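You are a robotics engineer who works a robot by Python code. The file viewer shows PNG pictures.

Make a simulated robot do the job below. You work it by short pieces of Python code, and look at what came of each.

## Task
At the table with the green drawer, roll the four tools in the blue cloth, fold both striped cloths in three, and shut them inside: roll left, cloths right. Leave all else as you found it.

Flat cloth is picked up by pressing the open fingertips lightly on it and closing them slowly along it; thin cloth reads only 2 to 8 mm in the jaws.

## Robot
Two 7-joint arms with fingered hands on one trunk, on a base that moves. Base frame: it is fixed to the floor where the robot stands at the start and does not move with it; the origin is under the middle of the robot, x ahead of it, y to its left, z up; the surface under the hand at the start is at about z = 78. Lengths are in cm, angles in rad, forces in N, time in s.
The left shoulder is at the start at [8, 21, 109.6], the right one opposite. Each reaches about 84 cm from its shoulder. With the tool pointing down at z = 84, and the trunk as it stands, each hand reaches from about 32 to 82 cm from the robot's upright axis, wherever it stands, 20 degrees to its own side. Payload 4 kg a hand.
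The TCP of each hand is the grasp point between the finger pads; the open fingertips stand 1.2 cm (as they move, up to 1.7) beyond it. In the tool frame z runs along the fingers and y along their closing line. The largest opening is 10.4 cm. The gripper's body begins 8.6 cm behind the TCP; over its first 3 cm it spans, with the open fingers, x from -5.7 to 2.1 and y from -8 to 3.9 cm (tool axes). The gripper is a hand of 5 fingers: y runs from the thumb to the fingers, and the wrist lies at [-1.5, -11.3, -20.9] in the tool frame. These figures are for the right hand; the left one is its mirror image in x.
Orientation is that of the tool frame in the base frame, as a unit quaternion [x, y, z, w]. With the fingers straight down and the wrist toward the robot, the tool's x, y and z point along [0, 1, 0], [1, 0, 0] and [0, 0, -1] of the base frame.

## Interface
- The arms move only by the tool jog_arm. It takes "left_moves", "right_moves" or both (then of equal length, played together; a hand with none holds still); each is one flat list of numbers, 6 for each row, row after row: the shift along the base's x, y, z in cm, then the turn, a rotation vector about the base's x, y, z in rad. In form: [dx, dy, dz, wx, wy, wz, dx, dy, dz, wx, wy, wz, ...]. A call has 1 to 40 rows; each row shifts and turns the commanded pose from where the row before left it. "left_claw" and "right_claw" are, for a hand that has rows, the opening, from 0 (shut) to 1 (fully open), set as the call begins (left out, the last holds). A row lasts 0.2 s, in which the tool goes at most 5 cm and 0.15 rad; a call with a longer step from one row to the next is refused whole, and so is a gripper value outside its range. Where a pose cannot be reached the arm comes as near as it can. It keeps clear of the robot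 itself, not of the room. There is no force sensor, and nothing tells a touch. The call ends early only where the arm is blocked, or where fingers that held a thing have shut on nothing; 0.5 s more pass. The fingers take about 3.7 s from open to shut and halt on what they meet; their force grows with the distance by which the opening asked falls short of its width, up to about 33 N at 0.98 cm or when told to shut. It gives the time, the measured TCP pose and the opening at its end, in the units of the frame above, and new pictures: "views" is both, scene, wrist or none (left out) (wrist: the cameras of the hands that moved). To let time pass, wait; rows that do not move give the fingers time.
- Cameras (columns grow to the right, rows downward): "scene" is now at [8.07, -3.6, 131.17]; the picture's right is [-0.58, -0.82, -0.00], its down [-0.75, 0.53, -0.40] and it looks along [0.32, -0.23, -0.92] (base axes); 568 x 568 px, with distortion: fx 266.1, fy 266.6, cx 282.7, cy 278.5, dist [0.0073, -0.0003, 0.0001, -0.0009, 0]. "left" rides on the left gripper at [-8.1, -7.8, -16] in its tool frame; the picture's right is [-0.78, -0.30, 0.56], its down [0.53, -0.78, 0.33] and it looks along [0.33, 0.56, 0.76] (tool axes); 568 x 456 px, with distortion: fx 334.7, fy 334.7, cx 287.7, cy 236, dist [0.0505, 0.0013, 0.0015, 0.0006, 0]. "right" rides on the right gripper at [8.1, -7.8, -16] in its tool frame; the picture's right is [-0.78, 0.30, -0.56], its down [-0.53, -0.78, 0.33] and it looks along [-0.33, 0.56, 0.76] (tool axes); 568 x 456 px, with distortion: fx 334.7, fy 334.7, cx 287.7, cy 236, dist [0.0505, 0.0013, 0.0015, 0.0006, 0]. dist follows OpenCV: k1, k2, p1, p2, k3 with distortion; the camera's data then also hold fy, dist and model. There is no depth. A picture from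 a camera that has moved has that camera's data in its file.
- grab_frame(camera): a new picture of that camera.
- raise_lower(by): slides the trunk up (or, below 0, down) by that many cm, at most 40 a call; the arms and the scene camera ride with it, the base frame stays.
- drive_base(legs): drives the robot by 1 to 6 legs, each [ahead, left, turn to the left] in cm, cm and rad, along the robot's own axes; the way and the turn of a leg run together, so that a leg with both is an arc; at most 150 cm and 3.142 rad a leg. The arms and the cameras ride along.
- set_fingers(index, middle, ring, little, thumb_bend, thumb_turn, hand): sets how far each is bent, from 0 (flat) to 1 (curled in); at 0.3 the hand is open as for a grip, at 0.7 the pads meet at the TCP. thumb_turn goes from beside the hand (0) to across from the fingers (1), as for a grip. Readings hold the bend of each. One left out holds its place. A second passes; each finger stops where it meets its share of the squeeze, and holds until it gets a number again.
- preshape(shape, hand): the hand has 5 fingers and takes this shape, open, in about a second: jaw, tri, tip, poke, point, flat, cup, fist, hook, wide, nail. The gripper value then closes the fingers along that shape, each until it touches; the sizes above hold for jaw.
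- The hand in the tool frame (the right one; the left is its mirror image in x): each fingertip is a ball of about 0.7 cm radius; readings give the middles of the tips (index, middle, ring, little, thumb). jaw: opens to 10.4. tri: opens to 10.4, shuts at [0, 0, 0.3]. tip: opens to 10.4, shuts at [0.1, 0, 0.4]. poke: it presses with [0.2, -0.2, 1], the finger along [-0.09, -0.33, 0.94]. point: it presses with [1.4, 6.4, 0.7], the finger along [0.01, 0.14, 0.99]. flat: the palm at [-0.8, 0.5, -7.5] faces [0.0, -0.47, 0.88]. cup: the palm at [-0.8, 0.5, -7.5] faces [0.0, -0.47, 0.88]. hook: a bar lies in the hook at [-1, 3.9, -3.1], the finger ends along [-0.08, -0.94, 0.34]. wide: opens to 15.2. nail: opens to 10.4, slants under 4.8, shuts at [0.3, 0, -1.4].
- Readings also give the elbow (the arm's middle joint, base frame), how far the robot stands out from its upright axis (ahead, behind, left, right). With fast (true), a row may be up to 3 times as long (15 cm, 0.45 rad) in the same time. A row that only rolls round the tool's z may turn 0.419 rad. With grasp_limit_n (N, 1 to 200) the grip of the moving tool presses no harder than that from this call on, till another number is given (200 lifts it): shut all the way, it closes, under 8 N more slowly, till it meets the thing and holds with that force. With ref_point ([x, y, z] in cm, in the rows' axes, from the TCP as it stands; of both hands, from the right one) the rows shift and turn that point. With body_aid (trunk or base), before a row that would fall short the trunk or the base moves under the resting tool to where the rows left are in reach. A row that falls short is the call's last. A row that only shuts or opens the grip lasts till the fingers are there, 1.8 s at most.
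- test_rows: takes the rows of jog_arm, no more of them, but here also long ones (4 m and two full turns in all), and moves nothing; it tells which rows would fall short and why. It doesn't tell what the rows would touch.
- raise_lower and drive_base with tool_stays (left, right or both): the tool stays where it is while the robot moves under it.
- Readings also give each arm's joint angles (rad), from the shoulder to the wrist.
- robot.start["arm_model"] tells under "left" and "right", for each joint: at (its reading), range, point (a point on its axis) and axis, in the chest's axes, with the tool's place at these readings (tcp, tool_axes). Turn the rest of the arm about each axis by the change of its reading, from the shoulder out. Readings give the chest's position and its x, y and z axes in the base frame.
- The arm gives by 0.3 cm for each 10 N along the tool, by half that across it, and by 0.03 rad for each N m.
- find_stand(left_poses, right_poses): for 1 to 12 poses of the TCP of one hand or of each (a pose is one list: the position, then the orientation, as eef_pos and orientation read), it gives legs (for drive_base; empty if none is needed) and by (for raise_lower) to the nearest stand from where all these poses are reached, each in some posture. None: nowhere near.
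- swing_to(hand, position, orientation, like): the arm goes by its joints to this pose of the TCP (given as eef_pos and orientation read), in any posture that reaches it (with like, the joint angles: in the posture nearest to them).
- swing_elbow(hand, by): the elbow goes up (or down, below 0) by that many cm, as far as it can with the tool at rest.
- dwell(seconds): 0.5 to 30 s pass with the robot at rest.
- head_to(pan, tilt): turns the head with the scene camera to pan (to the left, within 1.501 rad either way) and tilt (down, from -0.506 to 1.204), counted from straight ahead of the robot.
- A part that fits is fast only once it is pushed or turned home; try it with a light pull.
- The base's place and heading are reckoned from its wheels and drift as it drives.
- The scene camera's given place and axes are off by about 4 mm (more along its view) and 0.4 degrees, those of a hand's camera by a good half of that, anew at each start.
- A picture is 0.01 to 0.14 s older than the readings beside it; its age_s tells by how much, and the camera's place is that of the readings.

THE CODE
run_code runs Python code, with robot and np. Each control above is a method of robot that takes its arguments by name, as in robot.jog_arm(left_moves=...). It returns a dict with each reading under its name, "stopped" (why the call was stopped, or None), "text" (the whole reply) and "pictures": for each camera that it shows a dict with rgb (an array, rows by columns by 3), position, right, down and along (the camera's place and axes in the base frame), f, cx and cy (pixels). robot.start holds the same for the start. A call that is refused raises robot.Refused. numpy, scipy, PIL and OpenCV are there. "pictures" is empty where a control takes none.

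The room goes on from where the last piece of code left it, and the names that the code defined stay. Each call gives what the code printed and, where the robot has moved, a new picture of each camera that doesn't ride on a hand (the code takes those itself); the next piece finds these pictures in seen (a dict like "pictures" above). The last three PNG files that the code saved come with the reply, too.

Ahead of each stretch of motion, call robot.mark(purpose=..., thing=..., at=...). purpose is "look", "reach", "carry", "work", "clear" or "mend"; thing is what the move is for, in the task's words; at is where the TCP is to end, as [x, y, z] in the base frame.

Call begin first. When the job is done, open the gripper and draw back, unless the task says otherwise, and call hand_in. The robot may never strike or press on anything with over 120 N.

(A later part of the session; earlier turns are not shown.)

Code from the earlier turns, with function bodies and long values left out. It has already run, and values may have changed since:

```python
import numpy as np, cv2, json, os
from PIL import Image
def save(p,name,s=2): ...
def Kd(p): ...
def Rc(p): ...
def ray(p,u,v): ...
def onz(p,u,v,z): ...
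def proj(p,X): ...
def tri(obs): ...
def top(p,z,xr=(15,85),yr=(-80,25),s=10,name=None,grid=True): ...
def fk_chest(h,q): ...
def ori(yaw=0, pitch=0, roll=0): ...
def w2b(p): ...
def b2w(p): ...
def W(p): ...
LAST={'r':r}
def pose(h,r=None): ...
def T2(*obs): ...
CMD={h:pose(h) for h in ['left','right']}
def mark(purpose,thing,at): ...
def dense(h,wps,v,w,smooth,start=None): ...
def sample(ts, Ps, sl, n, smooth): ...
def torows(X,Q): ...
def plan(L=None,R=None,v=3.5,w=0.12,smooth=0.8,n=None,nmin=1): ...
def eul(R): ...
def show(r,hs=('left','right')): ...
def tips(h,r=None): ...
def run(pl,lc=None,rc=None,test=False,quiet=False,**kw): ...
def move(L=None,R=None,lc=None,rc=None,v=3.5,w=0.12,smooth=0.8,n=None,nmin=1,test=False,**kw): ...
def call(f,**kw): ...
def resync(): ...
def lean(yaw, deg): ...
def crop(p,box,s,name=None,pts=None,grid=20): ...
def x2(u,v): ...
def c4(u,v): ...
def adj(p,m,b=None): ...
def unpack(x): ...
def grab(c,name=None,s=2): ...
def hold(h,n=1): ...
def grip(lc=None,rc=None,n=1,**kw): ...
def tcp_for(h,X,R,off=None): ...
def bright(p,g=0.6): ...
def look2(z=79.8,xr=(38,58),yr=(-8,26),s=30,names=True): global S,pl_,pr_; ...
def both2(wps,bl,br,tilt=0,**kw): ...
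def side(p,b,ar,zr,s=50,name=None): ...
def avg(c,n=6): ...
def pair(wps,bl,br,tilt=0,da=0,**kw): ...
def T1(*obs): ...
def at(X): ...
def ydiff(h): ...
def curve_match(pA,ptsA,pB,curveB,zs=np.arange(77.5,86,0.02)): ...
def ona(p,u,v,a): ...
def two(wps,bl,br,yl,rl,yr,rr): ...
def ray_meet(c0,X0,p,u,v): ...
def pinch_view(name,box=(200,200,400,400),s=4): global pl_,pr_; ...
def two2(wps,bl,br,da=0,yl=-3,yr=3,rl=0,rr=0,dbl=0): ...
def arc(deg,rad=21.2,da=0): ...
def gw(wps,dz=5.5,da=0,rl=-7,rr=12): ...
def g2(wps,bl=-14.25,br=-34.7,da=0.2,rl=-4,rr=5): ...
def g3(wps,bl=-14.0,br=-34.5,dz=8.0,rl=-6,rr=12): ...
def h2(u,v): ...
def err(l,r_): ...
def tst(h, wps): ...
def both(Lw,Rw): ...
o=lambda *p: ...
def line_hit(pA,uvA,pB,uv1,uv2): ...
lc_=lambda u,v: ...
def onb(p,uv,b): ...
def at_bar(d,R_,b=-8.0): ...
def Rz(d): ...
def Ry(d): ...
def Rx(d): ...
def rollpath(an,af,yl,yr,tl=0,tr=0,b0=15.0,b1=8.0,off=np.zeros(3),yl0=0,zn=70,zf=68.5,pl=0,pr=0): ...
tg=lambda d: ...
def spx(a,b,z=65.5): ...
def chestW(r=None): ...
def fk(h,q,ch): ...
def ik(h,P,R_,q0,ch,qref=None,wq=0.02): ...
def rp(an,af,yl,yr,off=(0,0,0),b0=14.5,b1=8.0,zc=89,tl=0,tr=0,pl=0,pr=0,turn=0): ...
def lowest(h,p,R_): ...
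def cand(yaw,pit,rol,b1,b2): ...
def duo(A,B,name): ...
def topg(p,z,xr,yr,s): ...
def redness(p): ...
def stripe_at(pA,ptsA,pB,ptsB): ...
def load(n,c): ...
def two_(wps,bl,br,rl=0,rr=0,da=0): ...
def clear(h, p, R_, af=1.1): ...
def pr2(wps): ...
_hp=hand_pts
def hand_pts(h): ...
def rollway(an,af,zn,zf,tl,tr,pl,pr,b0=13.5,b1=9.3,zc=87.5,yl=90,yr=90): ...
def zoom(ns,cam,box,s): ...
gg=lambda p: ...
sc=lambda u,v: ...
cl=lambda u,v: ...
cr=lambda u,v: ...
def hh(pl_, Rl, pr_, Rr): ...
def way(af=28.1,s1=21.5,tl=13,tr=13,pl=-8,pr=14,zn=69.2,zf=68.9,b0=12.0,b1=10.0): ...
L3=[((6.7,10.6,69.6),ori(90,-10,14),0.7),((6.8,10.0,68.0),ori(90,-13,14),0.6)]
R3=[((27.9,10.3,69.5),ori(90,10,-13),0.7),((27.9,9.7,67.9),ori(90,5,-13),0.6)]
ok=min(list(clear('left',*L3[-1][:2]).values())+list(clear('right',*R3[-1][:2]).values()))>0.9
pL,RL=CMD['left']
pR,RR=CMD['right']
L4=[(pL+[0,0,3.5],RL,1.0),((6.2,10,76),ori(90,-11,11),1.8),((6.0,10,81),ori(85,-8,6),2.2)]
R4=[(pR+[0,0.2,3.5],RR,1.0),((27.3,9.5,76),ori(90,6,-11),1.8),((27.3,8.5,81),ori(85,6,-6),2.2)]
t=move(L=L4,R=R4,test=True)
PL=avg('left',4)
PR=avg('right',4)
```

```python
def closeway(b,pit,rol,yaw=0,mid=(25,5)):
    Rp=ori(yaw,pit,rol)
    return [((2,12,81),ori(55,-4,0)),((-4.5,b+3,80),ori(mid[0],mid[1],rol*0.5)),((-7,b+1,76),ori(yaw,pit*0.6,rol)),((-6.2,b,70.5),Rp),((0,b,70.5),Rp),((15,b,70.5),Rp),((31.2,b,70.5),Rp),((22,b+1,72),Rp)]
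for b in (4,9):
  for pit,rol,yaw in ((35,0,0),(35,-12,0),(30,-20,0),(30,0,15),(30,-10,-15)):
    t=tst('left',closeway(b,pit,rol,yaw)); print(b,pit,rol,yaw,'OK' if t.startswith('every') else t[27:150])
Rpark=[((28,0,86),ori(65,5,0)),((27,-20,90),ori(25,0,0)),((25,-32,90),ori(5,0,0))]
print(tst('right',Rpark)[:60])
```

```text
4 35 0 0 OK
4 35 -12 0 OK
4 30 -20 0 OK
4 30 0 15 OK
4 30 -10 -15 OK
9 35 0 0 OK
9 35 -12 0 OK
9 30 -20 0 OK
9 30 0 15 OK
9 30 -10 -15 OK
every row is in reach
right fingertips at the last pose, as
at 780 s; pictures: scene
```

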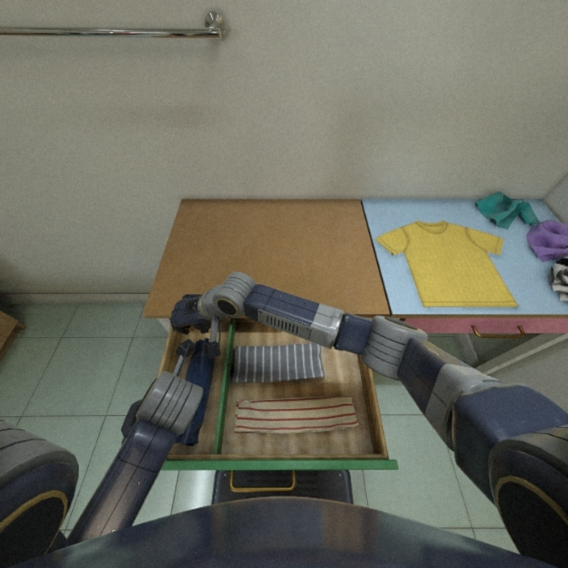

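```python
import inspect
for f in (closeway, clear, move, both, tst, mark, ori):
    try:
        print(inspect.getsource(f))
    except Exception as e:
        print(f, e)
print(pose('left'), pose('right'))
print(Rpark)
p=grab('scene')
save(gg(p),'/tmp/s0.png',2) if False else None
print(type(p))
```

```text
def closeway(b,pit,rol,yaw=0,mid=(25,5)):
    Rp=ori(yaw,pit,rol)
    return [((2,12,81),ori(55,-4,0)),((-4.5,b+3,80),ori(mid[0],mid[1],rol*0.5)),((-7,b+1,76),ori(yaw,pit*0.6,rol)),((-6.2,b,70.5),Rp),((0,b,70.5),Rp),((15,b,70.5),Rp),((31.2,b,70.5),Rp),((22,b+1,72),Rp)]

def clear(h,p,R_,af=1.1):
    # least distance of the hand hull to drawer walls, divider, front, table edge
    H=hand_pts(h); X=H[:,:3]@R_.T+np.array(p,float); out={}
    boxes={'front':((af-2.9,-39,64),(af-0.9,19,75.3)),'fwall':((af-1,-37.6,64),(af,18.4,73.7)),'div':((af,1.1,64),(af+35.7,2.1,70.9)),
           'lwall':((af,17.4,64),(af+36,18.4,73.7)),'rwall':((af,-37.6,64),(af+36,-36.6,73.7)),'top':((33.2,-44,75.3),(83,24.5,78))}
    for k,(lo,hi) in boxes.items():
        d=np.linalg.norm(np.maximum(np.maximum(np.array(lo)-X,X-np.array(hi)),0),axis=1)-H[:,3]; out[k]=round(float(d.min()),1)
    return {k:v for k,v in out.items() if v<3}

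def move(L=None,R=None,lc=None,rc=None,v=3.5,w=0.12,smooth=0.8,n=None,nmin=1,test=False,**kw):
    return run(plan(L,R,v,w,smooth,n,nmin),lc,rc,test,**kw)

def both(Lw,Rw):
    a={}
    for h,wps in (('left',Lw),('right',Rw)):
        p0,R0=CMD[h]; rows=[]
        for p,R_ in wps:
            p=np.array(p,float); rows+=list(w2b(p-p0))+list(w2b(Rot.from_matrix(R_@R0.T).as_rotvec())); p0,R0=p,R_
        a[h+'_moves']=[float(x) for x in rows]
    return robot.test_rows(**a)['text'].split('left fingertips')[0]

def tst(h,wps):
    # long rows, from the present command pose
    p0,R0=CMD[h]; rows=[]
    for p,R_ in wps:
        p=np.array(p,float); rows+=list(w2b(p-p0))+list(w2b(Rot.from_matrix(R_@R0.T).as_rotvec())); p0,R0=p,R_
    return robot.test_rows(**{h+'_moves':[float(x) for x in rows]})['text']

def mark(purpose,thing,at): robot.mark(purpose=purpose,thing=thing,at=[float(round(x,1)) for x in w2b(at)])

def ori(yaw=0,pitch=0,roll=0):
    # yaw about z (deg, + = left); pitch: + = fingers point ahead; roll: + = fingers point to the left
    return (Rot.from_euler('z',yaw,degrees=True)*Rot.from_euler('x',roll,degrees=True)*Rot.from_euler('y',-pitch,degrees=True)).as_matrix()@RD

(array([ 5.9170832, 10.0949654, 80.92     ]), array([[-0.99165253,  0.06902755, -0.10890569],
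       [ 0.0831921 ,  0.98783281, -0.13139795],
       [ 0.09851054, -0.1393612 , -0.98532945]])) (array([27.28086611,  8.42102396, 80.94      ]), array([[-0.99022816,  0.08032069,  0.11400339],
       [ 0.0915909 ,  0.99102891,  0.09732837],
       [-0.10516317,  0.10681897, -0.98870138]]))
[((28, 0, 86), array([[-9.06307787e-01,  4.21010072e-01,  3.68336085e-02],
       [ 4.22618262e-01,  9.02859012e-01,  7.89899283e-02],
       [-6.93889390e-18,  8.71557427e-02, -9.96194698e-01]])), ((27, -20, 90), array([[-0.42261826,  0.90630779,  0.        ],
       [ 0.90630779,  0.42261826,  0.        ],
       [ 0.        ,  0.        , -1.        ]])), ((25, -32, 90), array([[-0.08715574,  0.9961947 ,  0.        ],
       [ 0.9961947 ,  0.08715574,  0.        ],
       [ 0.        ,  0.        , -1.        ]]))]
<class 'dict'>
at 780 s; pictures: none, as the robot has not moved
```

```python
p=avg('scene',4)
save(gg(p),'/tmp/s0.png',2)
cw=closeway(4,35,-12)
for pt,R_ in cw: print(pt, clear('left',pt,R_))
```

```text
(2, 12, 81) {}
(-4.5, 7, 80) {}
(-7, 5, 76) {}
(-6.2, 4, 70.5) {'front': 2.8}
(0, 4, 70.5) {'front': -0.9, 'fwall': -0.8, 'div': 0.3}
(15, 4, 70.5) {'front': 1.6, 'fwall': 0.8, 'div': 0.3}
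(31.2, 4, 70.5) {'div': 0.3, 'top': 1.0}
(22, 5, 72) {'front': 1.8, 'div': 1.7}
at 780 s; pictures: s0.png
```

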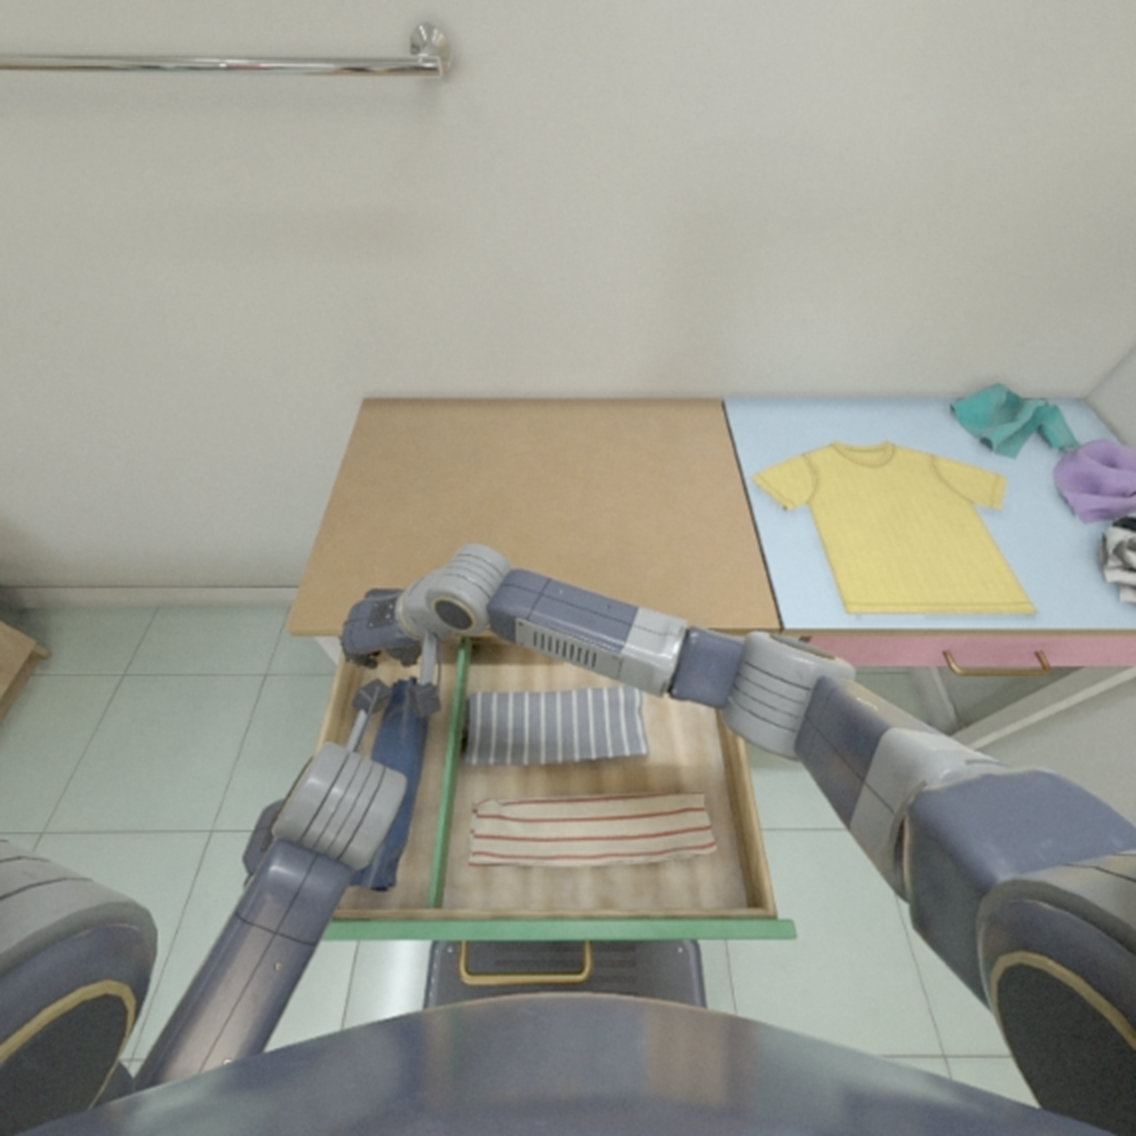

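```python
cw=closeway(4,35,-12)
pl=plan(L=cw[:4],R=Rpark,v=3.5,w=0.12)
N=len(pl['left'][0]); print(N)
for i in range(N):
    pL,RL=pl['left'][0][i],pl['left'][1][i].as_matrix(); pR,RR=pl['right'][0][i],pl['right'][1][i].as_matrix()
    camL=pL+RL@np.array([-8.1,-7.8,-16]); camR=pR+RR@np.array([8.1,-7.8,-16])
    print(i,pL.round(1),clear('left',pL,RL),pR.round(1),clear('right',pR,RR),'cam d',np.linalg.norm(camL-camR).round(1),camL.round(1))
run(pl,test=True);
```

```text
18
0 [ 6. 10. 81.] {} [27.3  8.5 81. ] {} cam d 4.4 [15.3  3.7 97. ]
1 [ 5.7 10.1 81. ] {} [27.4  7.8 81.4] {} cam d 4.7 [14.7  3.4 97.1]
2 [ 4.9 10.5 81. ] {} [27.5  5.8 82.6] {} cam d 6.0 [12.8  2.9 97.2]
3 [ 4.1 11.  81. ] {} [27.7  3.6 83.9] {} cam d 8.2 [10.5  2.4 97.4]
4 [ 3.2 11.4 81. ] {} [27.9  1.3 85.2] {} cam d 10.9 [ 8.2  2.1 97.4]
5 [ 2.3 11.7 81. ] {} [27.9 -1.2 86.2] {} cam d 13.7 [ 5.7  1.8 97.5]
6 [ 1.1 11.3 80.9] {} [27.8 -3.9 86.8] {} cam d 16.4 [ 2.8  1.  97.4]
7 [-0.3 10.2 80.6] {} [27.7 -6.6 87.3] {} cam d 19.3 [-0.4 -0.2 97.2]
8 [-1.7  9.2 80.4] {} [27.5 -9.4 87.9] {} cam d 22.4 [-3.7 -1.3 96.9]
9 [-3.1  8.1 80.2] {} [ 27.4 -12.1  88.4] {} cam d 25.8 [-6.9 -2.1 96.5]
10 [-4.3  7.1 79.9] {} [ 27.3 -14.8  89. ] {} cam d 29.4 [-10.   -2.6  95.9]
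11 [-5.1  6.5 79. ] {} [ 27.1 -17.6  89.5] {} cam d 33.1 [-12.7  -2.4  94.7]
12 [-5.7  6.  78.1] {} [ 26.9 -20.3  89.9] {} cam d 36.9 [-15.2  -2.   93.2]
13 [-6.3  5.5 77.1] {} [ 26.5 -23.1  90. ] {} cam d 40.5 [-17.5  -1.3  91.6]
14 [-6.8  5.1 75.9] {} [ 26.  -25.9  90. ] {} cam d 44.0 [-19.6  -0.7  89.5]
15 [-6.7  4.6 73.7] {} [ 25.6 -28.7  90. ] {} cam d 47.3 [-20.8  -1.1  85.9]
16 [-6.3  4.2 71.3] {'front': 2.9} [ 25.1 -31.1  90. ] {} cam d 50.1 [-21.6  -1.9  82. ]
17 [-6.2  4.  70.5] {'front': 2.8} [ 25. -32.  90.] {} cam d 51.1 [-21.8  -2.1  80.6]
17 rows: every row is in reach
left fingertips at the last pose, as now bent (base frame): [[-3.0, 4.7, 71.4], [-2.4, 6.3, 71.0], [-6.9, 10.4, 73.9], [-6.9, 11.7, 74.1], [-6.1, 6.2, 69.0]]
right fingertips at the last pose, as now bent (base frame): [[14.8, -38.3, 89.6], [14.3, -40.0, 89.6], [11.3, -40.8, 95.5], [10.9, -41.8, 96.2], [10.6, -38.0, 89.6]]
at 780 s; pictures: scene
```

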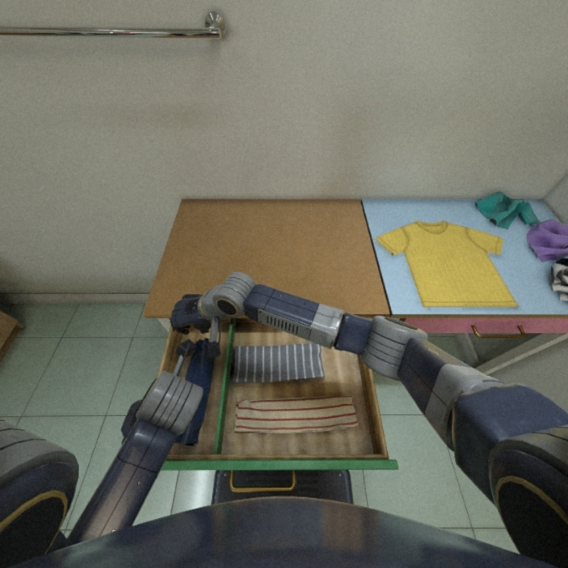

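```python
def cw2(b,p0,rol,a0,yaw=0):
    return [((2,13,81),ori(55,-4,0)),((-3.8,b+3,80),ori(25,4,rol*0.5)),((-5.8,b+1,76.5),ori(yaw+5,p0*0.7,rol)),((a0,b,70.8),ori(yaw,p0,rol))]
for b,p0,rol,a0 in ((10,35,-12,-6.0),(10,22,-8,-5.6),(11,25,-12,-5.6),(9,22,0,-5.6)):
    pl=plan(L=cw2(b,p0,rol,a0),R=Rpark,v=3.5,w=0.12)
    N=len(pl['left'][0]); m=9;dm=99
    for i in range(N):
        pL,RL=pl['left'][0][i],pl['left'][1][i].as_matrix()
        c=clear('left',pL,RL); m=min([m]+list(c.values()))
        camL=pL+RL@np.array([-8.1,-7.8,-16]); dm=min(dm,np.linalg.norm(camL[:2]-np.array([-12.3,-14.1])))
    print(b,p0,rol,'clear',m,'cam to axis',round(dm,1))
    run(pl,test=True)
    print(tst('left',cw2(b,p0,rol,a0)+[((-3,b,70.8),ori(0,p0,rol)),((15,b,70.5),ori(0,35,rol)),((31.2,b,70.5),ori(0,35,rol)),((22,b+1,72),ori(0,35,rol))])[:200])
```

```text
10 35 -12 clear 2.4 cam to axis 17.5
17 rows: every row is in reach
left fingertips at the last pose, as now bent (base frame): [[-0.8, 10.2, 71.7], [-0.2, 11.9, 71.3], [-4.7, 16.0, 74.2], [-4.7, 17.3, 74.4], [-3.8, 11.8, 69.3]]
right fingertips at the last pose, as now bent (base frame): [[14.8, -38.3, 89.6], [14.3, -40.0, 89.6], [11.3, -40.8, 95.5], [10.9, -41.8, 96.2], [10.6, -38.0, 89.6]]
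left hand would fall short: row 2 (row 2: joint 2 at its end (1 is at the shoulder); short by 5.7 cm and 0.524 rad; another posture of the arm reaches the last pose; with body_aid the robot looks for 
10 22 -8 clear 1.7 cam to axis 17.1
16 rows: every row is in reach
left fingertips at the last pose, as now bent (base frame): [[-0.3, 9.9, 71.2], [0.3, 11.6, 70.9], [-3.4, 15.3, 75.2], [-3.3, 16.6, 75.5], [-3.7, 11.9, 69.6]]
right fingertips at the last pose, as now bent (base frame): [[14.8, -38.4, 89.6], [14.3, -40.0, 89.6], [11.3, -40.9, 95.5], [10.9, -41.9, 96.2], [10.6, -38.1, 89.6]]
left hand would fall short: row 2 (row 2: joint 2 at its end (1 is at the shoulder); short by 5.6 cm and 0.506 rad; another posture of the arm reaches the last pose; with body_aid the robot looks for 
11 25 -12 clear 1.9 cam to axis 18.6
16 rows: every row is in reach
left fingertips at the last pose, as now bent (base frame): [[0.0, 10.9, 71.4], [0.6, 12.6, 71.0], [-3.2, 16.6, 74.8], [-3.1, 17.9, 75.1], [-3.3, 12.7, 69.6]]
right fingertips at the last pose, as now bent (base frame): [[14.8, -38.4, 89.6], [14.3, -40.0, 89.6], [11.3, -40.9, 95.5], [10.9, -41.9, 96.2], [10.6, -38.1, 89.6]]
left hand would fall short: row 2 (row 2: joint 2 at its end (1 is at the shoulder); short by 5.8 cm and 0.524 rad; another posture of the arm reaches the last pose; with body_aid the robot looks for 
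9 22 0 clear 1.7 cam to axis 14.7
16 rows: every row is in reach
left fingertips at the last pose, as now bent (base frame): [[-0.7, 8.9, 71.1], [-0.1, 10.6, 71.1], [-4.0, 13.8, 75.6], [-3.9, 15.0, 76.1], [-4.0, 11.1, 69.6]]
right fingertips at the last pose, as now bent (base frame): [[14.8, -38.4, 89.6], [14.3, -40.0, 89.6], [11.3, -40.9, 95.5], [10.9, -41.9, 96.2], [10.6, -38.1, 89.6]]
every row is in reach
left fingertips at the last pose, as now bent (base frame): [[25.5, 0.6, 72.7], [26.1, 2.3, 72.7], [21.3, 5.7, 76.1], [21.4, 7.0, 76.5], [22.6, 2.6, 70.4]]
at 780 s; pictures: scene
```

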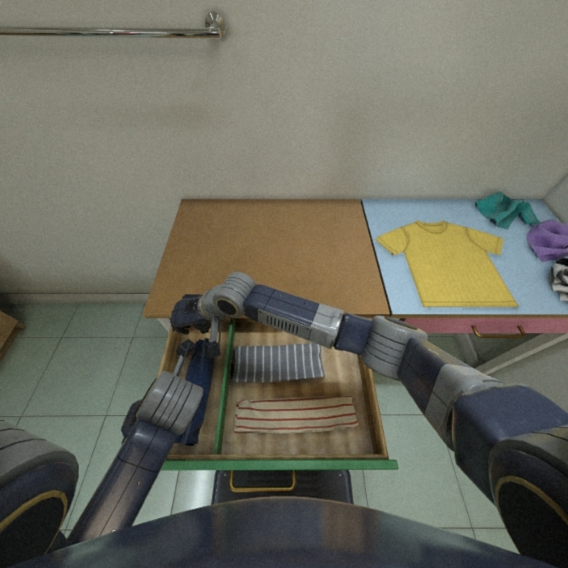

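```python
print(LAST['r']['text'][:1500])
def cw3(b,p0,rol,a0,bm,rm,pm=4):
    return [((2,12,81),ori(55,-4,0)),((-3.8,bm,80),ori(25,pm,rm)),((-5.8,b+0.5,76.5),ori(5,p0*0.7,(rol+rm)/2)),((a0,b,70.8),ori(0,p0,rol))]
for b,p0,rol,a0,bm,rm in ((9,22,0,-5.6,12,0),(9,22,0,-5.6,10,0),(9,22,-6,-5.6,10,0),(9,22,-10,-5.6,10,0),(10,22,-6,-5.6,11,0),(8,25,-10,-5.6,9,-3),(8,25,-10,-5.6,9,3),(12,25,0,-5.6,12,3),(12,25,5,-5.6,12,6),(10,30,-8,-5.8,10,0)):
    wp=cw3(b,p0,rol,a0,bm,rm)
    pl=plan(L=wp,R=Rpark,v=3.5,w=0.12)
    N=len(pl['left'][0]); m=9;dm=99
    for i in range(N):
        pL,RL=pl['left'][0][i],pl['left'][1][i].as_matrix()
        c=clear('left',pL,RL); m=min([m]+list(c.values()))
        camL=pL+RL@np.array([-8.1,-7.8,-16]); dm=min(dm,np.linalg.norm(camL[:2]-np.array([-12.3,-14.1])))
    t1=robot.test_rows(**{h+'_moves':torows(*pl[h]) for h in pl})['text'][:40]
    t2=tst('left',wp+[((-3,b,70.8),ori(0,p0,rol)),((15,b,70.5),ori(0,35,rol)),((31.2,b,70.5),ori(0,35,rol)),((22,b+1,72),ori(0,35,rol))])[:70]
    print((b,p0,rol,a0,bm,rm),'clear',m,'cam',round(dm,1),'|',t1.split('\n')[0],'|',t2.split('\n')[0])
```

```text
time: 780.4
left_eef_pos: [8.99, 7.49, 80.92]
left_orientation: [0.209, 0.974, -0.058, -0.063]
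left_finger_gap: 2.61
left_shape: tri
left_bend: [0.6, 0.6, 0.95, 0.96, 0.6, 1.0]
left_fingertips: [[-0.91, 1.99, 0.35], [0.87, 2.04, 0.39], [2.51, -0.75, -5.56], [3.77, -0.82, -6.28], [0.05, -2.12, 0.25]]
left_joint angles: [-0.323, -0.581, -0.082, 2.271, -0.527, -1.908, 1.74]
left_elbow: [-15.9, 19.4, 97.7]
right_eef_pos: [28.52, -1.33, 80.94]
right_orientation: [0.214, 0.974, 0.041, 0.063]
right_finger_gap: 2.64
right_shape: tri
right_bend: [0.6, 0.6, 0.95, 0.96, 0.6, 1.0]
right_fingertips: [[0.78, 2.01, 0.42], [-0.92, 2.07, 0.42], [-2.47, -0.73, -5.57], [-3.62, -0.81, -6.21], [0.02, -2.1, 0.33]]
right_joint angles: [-0.183, 0.756, -1.148, 1.192, 0.84, -0.817, -0.396]
right_elbow: [3.1, -36.6, 99.3]
left joints allow a turn about the tool's z of: [1.047, -0.175]
right joints allow a turn about the tool's z of: [1.396, -1.396]
trunk travel left (down, up): [-59.2, 24.8]
robot x, y, heading: [-16.56, -8.77, -0.35]
stands out: [45.0, 27.0, 33.0, 28.0]
chest position: [-16.4, -9.0, 121.71]
chest axes: [[0.9394, -0.3429, -0.0013], [0.3429, 0.9394, -0.0008], [0.0015, 0.0003, 1.0]]
head pan, tilt: [0.002, 0.951]
(9, 22, 0, -5.6, 12, 0) clear 1.7 cam 14.5 | every row is in reach | every row is in reach
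(9, 22, 0, -5.6, 10, 0) clear 1.7 cam 13.3 | every row is in reach | every row is in reach
(9, 22, -6, -5.6, 10, 0) clear 1.7 cam 13.5 | every row is in reach | every row is in reach
(9, 22, -10, -5.6, 10, 0) clear 1.7 cam 13.6 | every row is in reach | every row is in reach
(10, 22, -6, -5.6, 11, 0) clear 1.7 cam 14.4 | every row is in reach | every row is in reach
(8, 25, -10, -5.6, 9, -3) clear 1.9 cam 13.2 | every row is in reach | every row is in reach
(8, 25, -10, -5.6, 9, 3) clear 1.9 cam 12.0 | every row is in reach | every row is in reach
(12, 25, 0, -5.6, 12, 3) clear 2.0 cam 14.9 | every row is in reach | every row is in reach
(12, 25, 5, -5.6, 12, 6) clear 1.9 cam 14.2 | every row is in reach | every row is in reach
(10, 30, -8, -5.8, 10, 0) clear 2.3 cam 13.5 | every row is in reach | every row is in reach
at 780 s; pictures: scene
```

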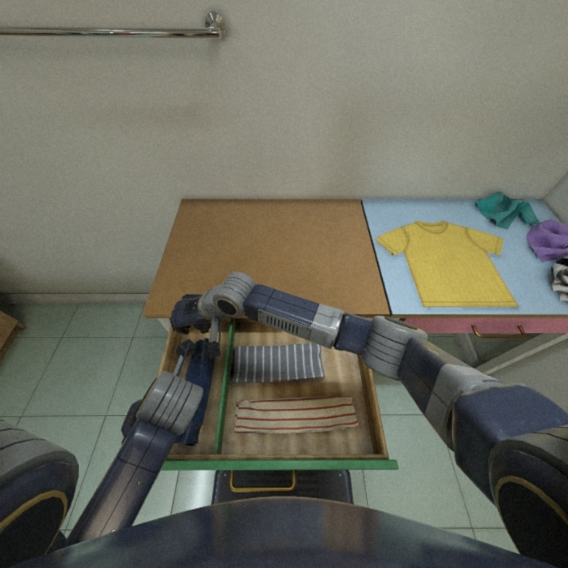

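```python
print(hand_pts('left').round(1))
```

```text
[[ -0.9   0.8   0.4   0.8]
 [  0.9   0.8   0.4   0.8]
 [ -0.   -0.8   0.3   0.8]
 [ -0.9   3.   -4.2   1. ]
 [  0.9   3.   -4.2   1. ]
 [  2.8   2.6  -4.3   1. ]
 [  4.5   2.   -4.8   1. ]
 [  2.5  -0.7  -5.6   0.8]
 [  3.7  -0.8  -6.1   0.8]
 [ -0.   -2.2  -2.5   1. ]
 [ -0.   -4.5  -6.    2. ]
 [  5.7   3.9  -8.6   0. ]
 [ -2.1   3.9  -8.6   0. ]
 [  5.7  -3.   -8.6   0. ]
 [ -2.1  -8.   -8.6   0. ]
 [  3.   -8.   -8.6   0. ]
 [  5.7  -8.  -11.6   0. ]
 [  5.7   3.9 -11.6   0. ]
 [ -8.1  -7.8 -16.    2.6]
 [  1.5 -11.3 -20.9   5. ]
 [  4.6   2.   -6.    1. ]
 [  4.7   2.   -7.3   1. ]
 [  5.7   0.  -10.    0. ]
 [  5.7   3.9 -10.    0. ]
 [  5.8   0.  -12.9   0. ]
 [  5.7  -8.   -8.6   0. ]]
at 780 s; pictures: none, as the robot has not moved
```

```python
_hp0=_hp
def _hp(h):
    P=_hp0(h).copy(); P[0:2,1]=2.05; P[2,1]=-2.1; P[3:5,1]=3.8; P[9,1]=-3.2
    return P
def cw4(b,p0,rol,a0,bm,rm):
    return [((2,12,81),ori(55,-4,0)),((-4.2,bm,80.2),ori(25,4,rm)),((-6.5,b+0.3,77),ori(5,p0*0.7,(rol+rm)/2)),((a0,b,70.8),ori(0,p0,rol))]
for b,p0,rol,a0,bm,rm in ((12,25,0,-6.2,12,3),(11,25,0,-6.2,12,0),(11,28,-4,-6.2,12,0),(11,28,-4,-6.2,12.5,-1),(10,28,-6,-6.2,12,-1)):
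    wp=cw4(b,p0,rol,a0,bm,rm)
    pl=plan(L=wp,R=Rpark,v=3.5,w=0.12)
    N=len(pl['left'][0]); m=9;dm=99
    for i in range(N):
        pL,RL=pl['left'][0][i],pl['left'][1][i].as_matrix()
        c=clear('left',pL,RL); m=min([m]+list(c.values()))
        camL=pL+RL@np.array([-8.1,-7.8,-16]); dm=min(dm,np.linalg.norm(camL[:2]-np.array([-12.3,-14.1])))
    t1=robot.test_rows(**{h+'_moves':torows(*pl[h]) for h in pl})['text'][:40]
    t2=tst('left',wp+[((-3,b,70.8),ori(0,p0,rol)),((15,b,70.5),ori(0,35,rol)),((31.2,b,70.5),ori(0,35,rol)),((22,b+1,72),ori(0,35,rol))])[:70]
    print((b,p0,rol,a0,bm,rm),'clear',m,'cam',round(dm,1),'|',t1.split('\n')[0],'|',t2.split('\n')[0])
print(clear('left',(31.1,11,70.5),ori(0,35,-4),af=36.65),clear('left',(31.1,11,70.0),ori(0,40,-4),af=36.65))
```

```text
(12, 25, 0, -6.2, 12, 3) clear 1.6 cam 14.7 | every row is in reach | every row is in reach
(11, 25, 0, -6.2, 12, 0) clear 1.6 cam 15.1 | every row is in reach | every row is in reach
(11, 28, -4, -6.2, 12, 0) clear 1.7 cam 15.2 | every row is in reach | every row is in reach
(11, 28, -4, -6.2, 12.5, -1) clear 1.7 cam 15.8 | every row is in reach | every row is in reach
(10, 28, -6, -6.2, 12, -1) clear 1.7 cam 15.3 | every row is in reach | every row is in reach
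{'front': -0.0, 'fwall': 1.9, 'top': 0.4} {'front': 0.1, 'fwall': 2.0, 'top': 0.9}
at 780 s; pictures: scene
```

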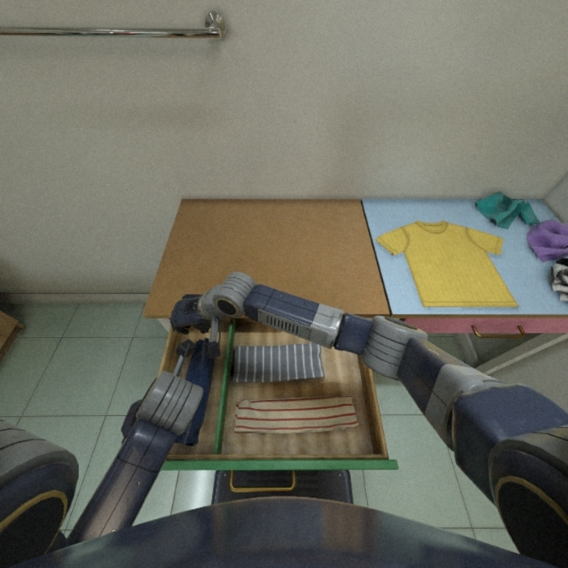

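```python
wp=cw4(11,28,-4,-6.2,12,0)
mark('reach','green drawer',wp[-1][0])
r=move(L=wp,R=Rpark,v=3.5,w=0.12)
print(r['text'][:900])
p=avg('scene',4); save(gg(p),'/tmp/s1.png',2)
```

```text
left at [-6.22 10.98 70.8 ] cmd-err [-0.02 -0.02  0.  ] ypr [-0.2 28.  -4.5] rot-err 0.010 gap 2.61 tri elbow [-10.  30. 103.] q [-1.29 -0.85 -0.75  1.36 -1.46 -1.78  2.68]
right at [ 24.92 -32.08  89.99] cmd-err [-0.08 -0.08 -0.01] ypr [ 4.9  0.3 -0.2] rot-err 0.006 gap 2.64 tri elbow [-10. -30.  92.] q [ 0.95 -0.19 -0.91  2.29 -0.04 -1.53 -0.2 ]
t 784.7 stopped None chest [-12.5 -14.  121.7]
time: 784.7
left_eef_pos: [-2.13, 12.44, 70.8]
left_orientation: [0.789, 0.564, 0.107, 0.22]
left_finger_gap: 2.61
left_shape: tri
left_bend: [0.6, 0.6, 0.95, 0.96, 0.6, 1.0]
left_fingertips: [[-0.91, 1.99, 0.35], [0.87, 2.04, 0.39], [2.51, -0.75, -5.56], [3.77, -0.82, -6.28], [0.05, -2.12, 0.25]]
left_joint angles: [-1.286, -0.85, -0.752, 1.358, -1.461, -1.775, 2.684]
left_elbow: [1.0, 31.3, 103.0]
right_eef_pos: [12.56, -38.63, 89.99]
right_orientation: [0.793, 0.609, 0.0, 0.003]
right_finger_gap: 2.64
right_shape: tri
right_bend: [0.6, 0.6, 0.95, 0.96, 0.6, 1.0]
right_fingertips: [[0.78, 2.01, 0.42], [-0.92, 2.07, 0.42], [-2.47, -0.73, -5.57], [-3.62, -0.81, -6.21], [0.02, -2.1, 0.33]]
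right_joint angles: [0.953, -0.188, -0.908, 2.288, -0.035, -1.527, -0.202]
right_elbow: [-19.6, -25.3, 92.5]
left joints allow a turn about the tool's z of: [1.571, -0.698]
right joints allow a turn abo
at 785 s; pictures: scene, s1.png
```

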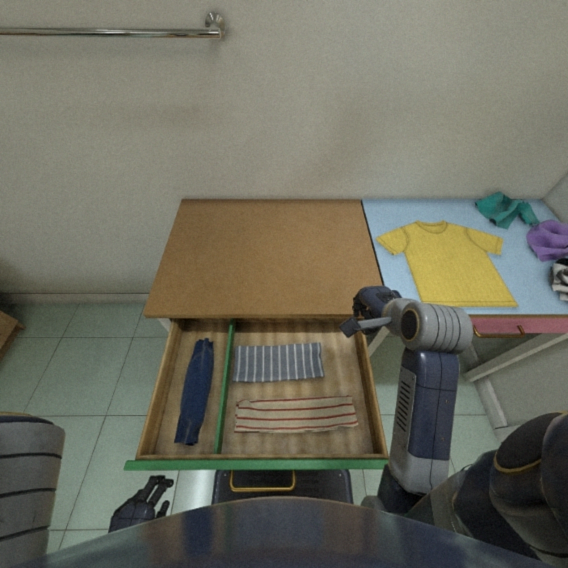

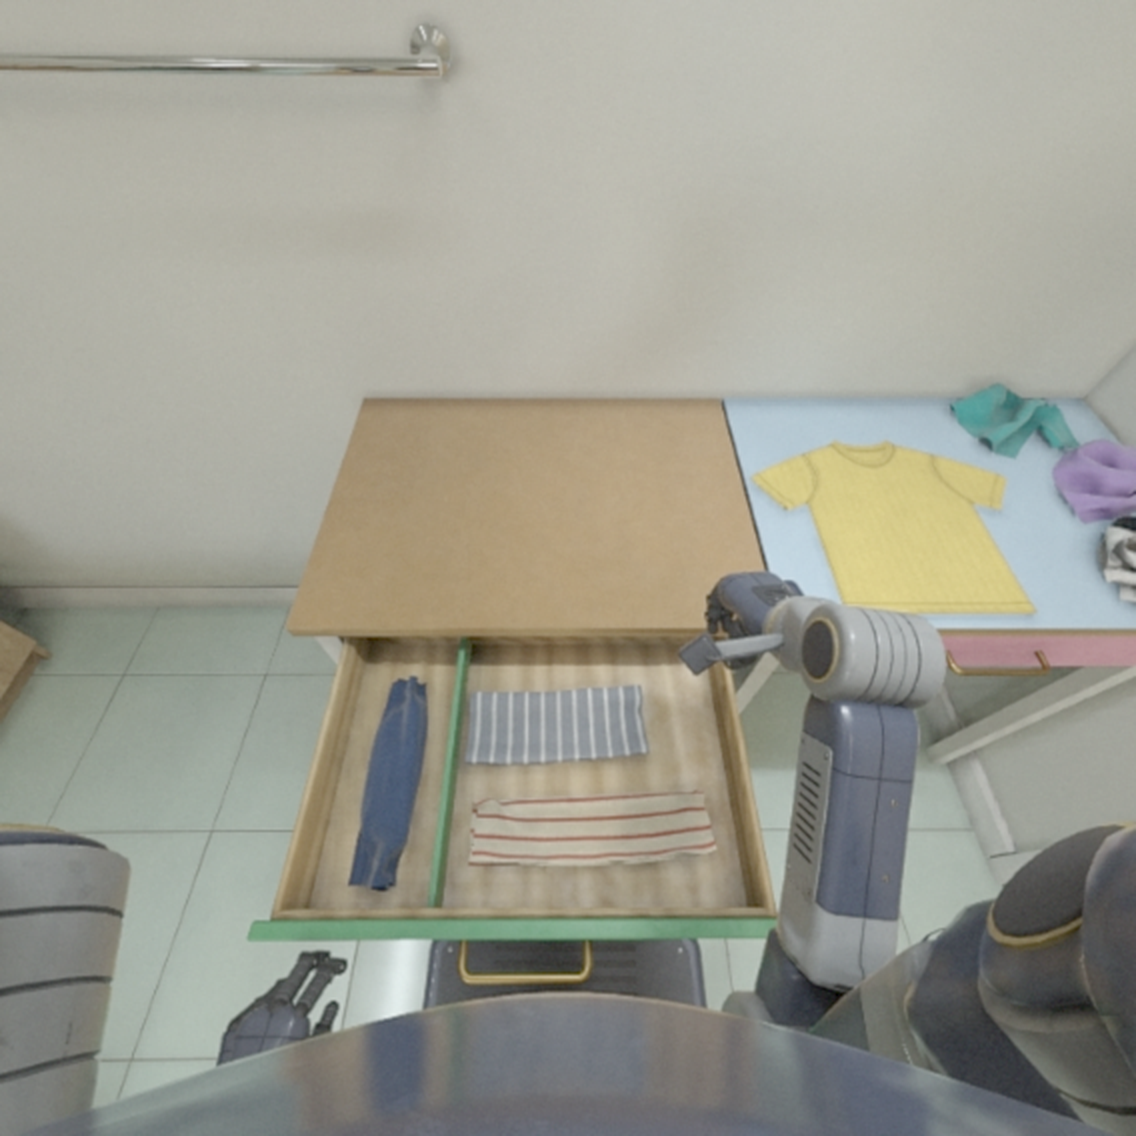

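```python
p=avg('scene',8); im=Image.fromarray(gg(p)['rgb'][305:480,120:400]); im.resize((im.width*5,im.height*5),Image.LANCZOS).save('/tmp/c1.png')
def pushway(b1=9,pf=45,zf=69.6,af=30.0):
    return [((-4.3,11,70.8),ori(0,28,-4),1.0),((0,11,70.6),ori(0,31,-4),1.6),((14,11,70.0),ori(0,40,-4),2.0),((26,11,zf),ori(0,pf,-4),2.0),((af,11,zf),ori(0,pf,-4),1.0)]
pw=pushway()
pl=plan(L=pw,v=2.0,w=0.1)
for i in range(len(pl['left'][0])):
    pL,RL=pl['left'][0][i],pl['left'][1][i].as_matrix()
    H=hand_pts('left'); X=H[:,:3]@RL.T+pL; lead=(X[:2,0]+H[:2,3]).max()
    print(i,pL.round(1),'tip',lead.round(1),X[0,2].round(1),clear('left',pL,RL,af=max(1.1,lead+2.9)))
run(pl,test=True)
RL=ori(0,45,-4); X=H[:,:3]@RL.T; print((X[:2,0]+H[:2,3]), clear('left',(31.3,11,69.6),RL,af=36.65))
print(tst('left',[(x[0],x[1]) for x in pw]+[((31.5,11,69.6),RL),((20,14,74),ori(0,35,-4))])[:200])
```

```text
0 [-6.2 11.  70.8] tip -3.5 71.5 {'front': 1.7}
1 [-5.9 11.  70.8] tip -3.1 71.5 {'front': 1.3}
2 [-5.  11.  70.8] tip -2.3 71.5 {'front': 0.5, 'fwall': 2.4}
3 [-3.9 11.  70.8] tip -1.1 71.5 {'front': 0.0, 'fwall': 1.9}
4 [-2.4 11.  70.7] tip 0.3 71.4 {'front': 0.0, 'fwall': 1.9}
5 [-0.9 11.  70.6] tip 1.9 71.4 {'front': 0.0, 'fwall': 1.9}
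6 [ 0.9 11.  70.6] tip 3.6 71.4 {'front': -0.0, 'fwall': 1.9}
7 [ 2.8 11.  70.5] tip 5.5 71.3 {'front': -0.0, 'fwall': 1.9}
8 [ 4.7 11.  70.4] tip 7.4 71.3 {'front': 0.0, 'fwall': 1.9}
9 [ 6.6 11.  70.3] tip 9.3 71.2 {'front': 0.0, 'fwall': 1.9}
10 [ 8.6 11.  70.2] tip 11.2 71.2 {'front': 0.0, 'fwall': 1.9}
11 [10.5 11.  70.2] tip 13.1 71.1 {'front': 0.0, 'fwall': 1.9}
12 [12.4 11.  70.1] tip 15.0 71.1 {'front': -0.0, 'fwall': 1.9}
13 [14.3 11.  70. ] tip 16.9 71.1 {'front': 0.0, 'fwall': 1.9}
14 [16.3 11.  69.9] tip 18.8 71.0 {'front': 0.0, 'fwall': 1.9}
15 [18.2 11.  69.9] tip 20.7 71.0 {'front': 0.0, 'fwall': 1.9}
16 [20.1 11.  69.8] tip 22.6 70.9 {'front': 0.0, 'fwall': 1.9}
17 [22.  11.  69.7] tip 24.6 70.9 {'front': 0.0, 'fwall': 1.9}
18 [24.  11.  69.7] tip 26.5 70.9 {'front': 0.0, 'fwall': 1.9}
19 [25.7 11.  69.6] tip 28.2 70.8 {'front': 0.0, 'fwall': 1.9}
20 [26.9 11.  69.6] tip 29.4 70.8 {'front': 0.0, 'fwall': 1.9}
21 [27.9 11.  69.6] tip 30.4 70.8 {'front': 0.0, 'fwall': 1.9}
22 [28.8 11.  69.6] tip 31.3 70.8 {'front': 0.0, 'fwall': 1.9}
23 [29.7 11.  69.6] tip 32.2 70.8 {'front': 0.0, 'fwall': 1.9, 'top': 2.8}
24 [30.  11.  69.6] tip 32.5 70.8 {'front': 0.0, 'fwall': 1.9, 'top': 2.5}
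24 rows: every row is in reach
left fingertips at the last pose, as now bent (base frame): [[33.2, -1.0, 70.7], [33.8, 0.6, 70.6], [28.6, 4.4, 72.8], [28.6, 5.7, 73.1], [30.7, 0.6, 67.9]]
[2.48241161 2.48241161] {'front': -0.0, 'fwall': 1.9, 'top': 1.2}
every row is in reach
left fingertips at the last pose, as now bent (base frame): [[25.0, 5.0, 74.8], [25.6, 6.7, 74.7], [20.9, 10.4, 77.9], [21.0, 11.7, 78.2], [22.0, 6.9, 72.5]]
at 785 s; pictures: scene, c1.png
```

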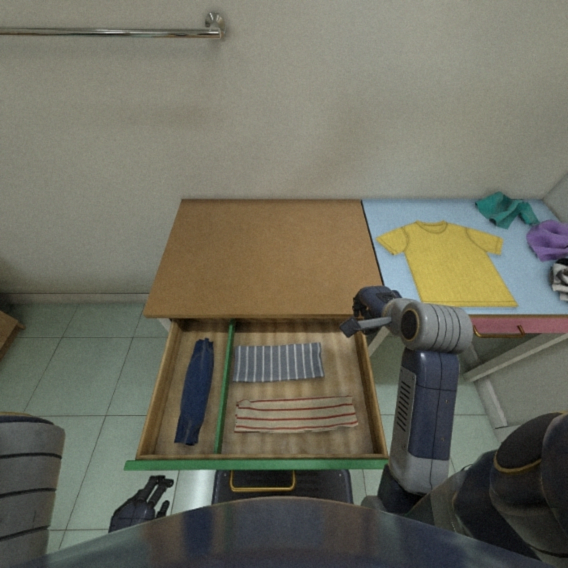

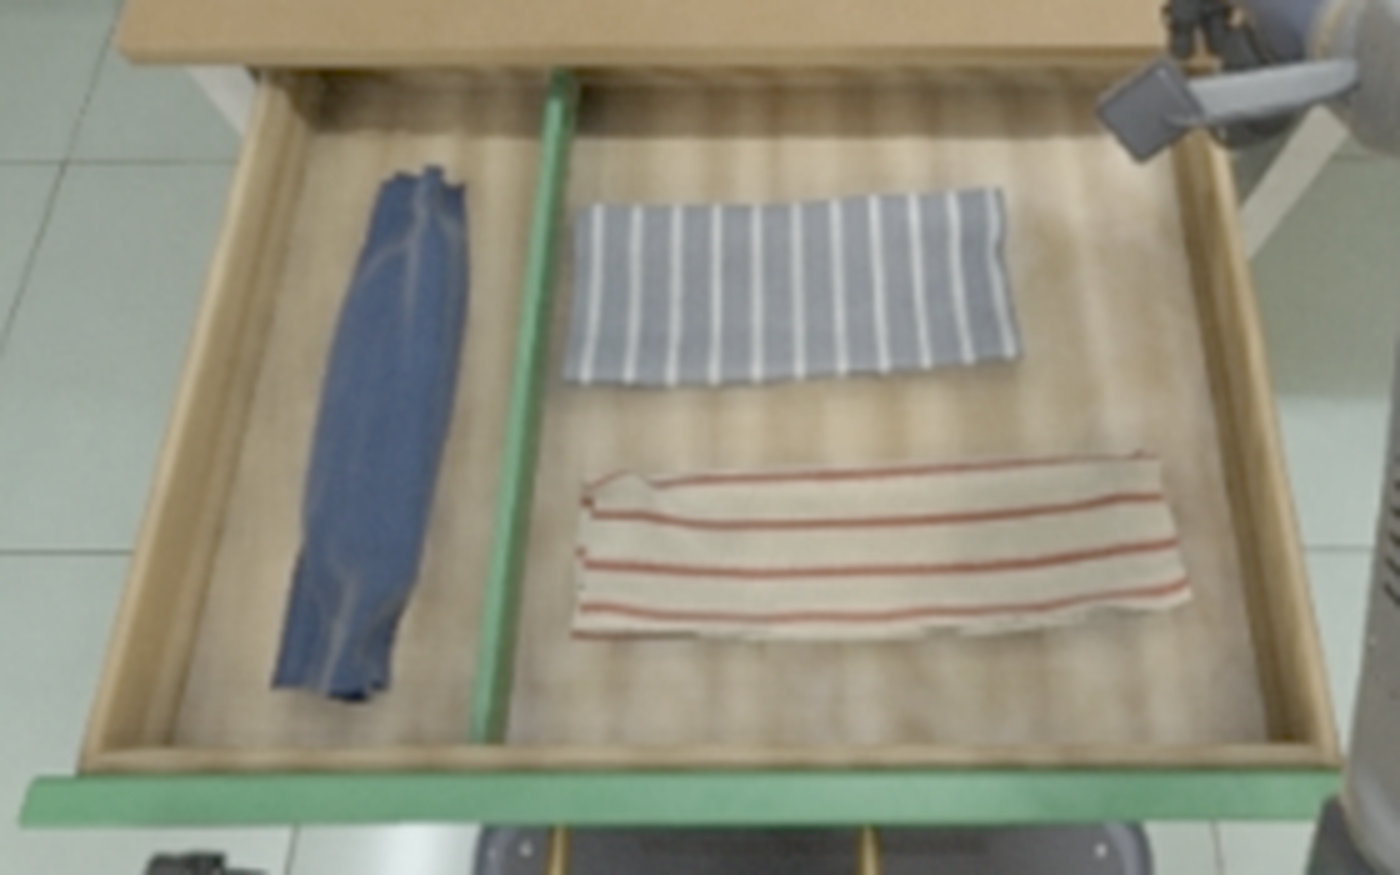

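```python
mark('work','green drawer',(31.2,11,69.6))
r=move(L=[((-4.3,11,70.8),ori(0,28,-4),1.0),((0,11,70.6),ori(0,31,-4),1.3),((11,11,70.1),ori(0,38,-4),1.7)],v=1.7,w=0.1,smooth=1.0)
p=avg('scene',6); im=Image.fromarray(gg(p)['rgb'][305:480,120:400]); im.resize((im.width*5,im.height*5),Image.LANCZOS).save('/tmp/c2.png')
```

```text
left at [10.8  11.03 70.07] cmd-err [-0.2   0.03 -0.03] ypr [-0.3 37.9 -4.6] rot-err 0.012 gap 2.74 tri elbow [ -5.  31. 103.] q [-1.52 -0.85 -0.23  1.41 -1.45 -1.54  2.67]
t 788.0 stopped None chest [-12.5 -14.  121.6]
at 788 s; pictures: scene, c2.png
```

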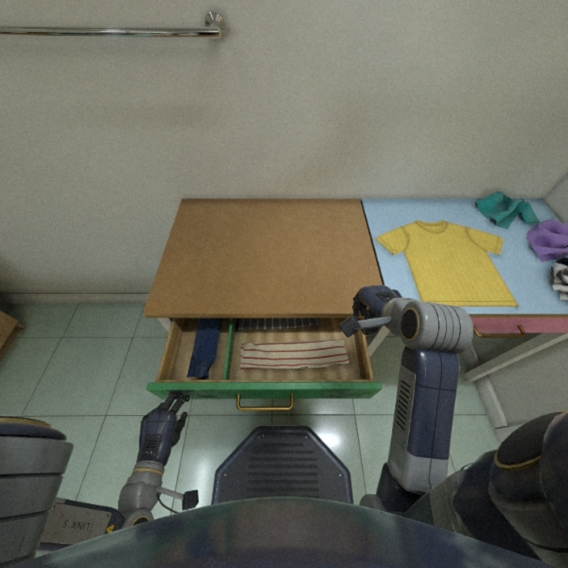

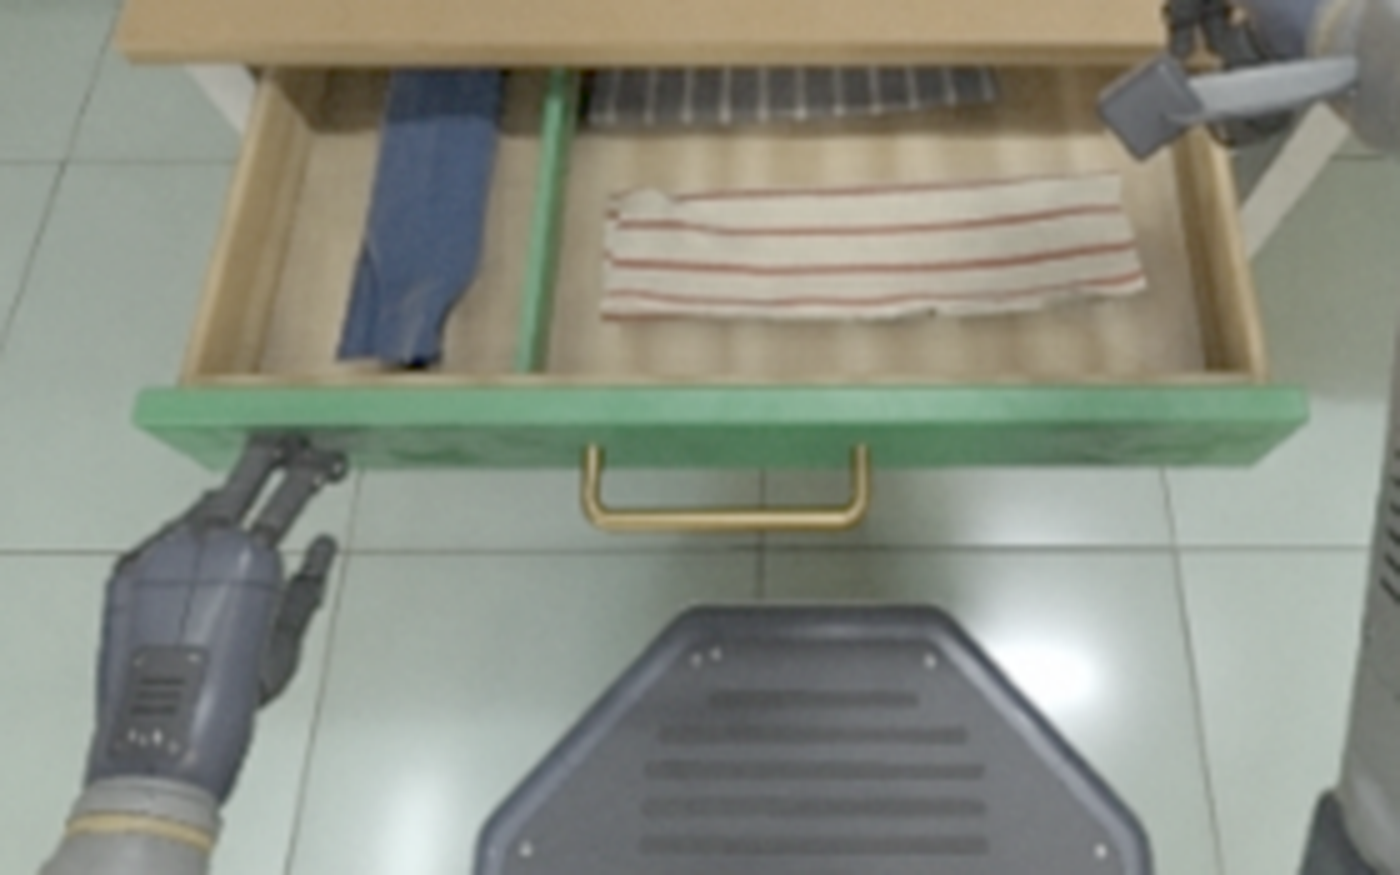

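```python
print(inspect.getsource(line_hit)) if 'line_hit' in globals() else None
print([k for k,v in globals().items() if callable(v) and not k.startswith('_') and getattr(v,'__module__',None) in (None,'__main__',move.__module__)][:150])
print(LAST['r']['left_fingertips'], tips('left'))
```

```text
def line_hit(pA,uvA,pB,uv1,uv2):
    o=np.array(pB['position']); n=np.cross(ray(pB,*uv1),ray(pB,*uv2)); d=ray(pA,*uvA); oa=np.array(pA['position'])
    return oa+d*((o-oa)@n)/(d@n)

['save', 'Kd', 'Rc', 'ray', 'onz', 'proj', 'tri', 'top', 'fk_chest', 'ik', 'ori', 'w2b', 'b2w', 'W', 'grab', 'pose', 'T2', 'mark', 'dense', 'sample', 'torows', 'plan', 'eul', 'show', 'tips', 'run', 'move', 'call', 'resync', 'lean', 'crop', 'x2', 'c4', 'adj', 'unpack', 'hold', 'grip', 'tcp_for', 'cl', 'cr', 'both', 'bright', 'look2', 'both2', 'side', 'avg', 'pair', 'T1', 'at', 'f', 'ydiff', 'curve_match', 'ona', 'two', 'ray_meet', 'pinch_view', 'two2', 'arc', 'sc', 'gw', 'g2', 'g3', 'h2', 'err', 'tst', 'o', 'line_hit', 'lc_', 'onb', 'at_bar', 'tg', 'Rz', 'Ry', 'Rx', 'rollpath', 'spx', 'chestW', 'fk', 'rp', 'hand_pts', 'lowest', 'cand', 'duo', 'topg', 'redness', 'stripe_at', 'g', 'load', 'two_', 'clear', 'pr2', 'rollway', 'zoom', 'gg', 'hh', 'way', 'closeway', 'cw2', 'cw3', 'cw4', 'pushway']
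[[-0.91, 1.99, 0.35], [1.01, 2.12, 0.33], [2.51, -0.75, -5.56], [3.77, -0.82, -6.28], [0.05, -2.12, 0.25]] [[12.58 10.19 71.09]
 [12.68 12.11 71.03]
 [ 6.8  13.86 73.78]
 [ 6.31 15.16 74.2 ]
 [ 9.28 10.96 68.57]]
at 788 s; pictures: none, as the robot has not moved
```

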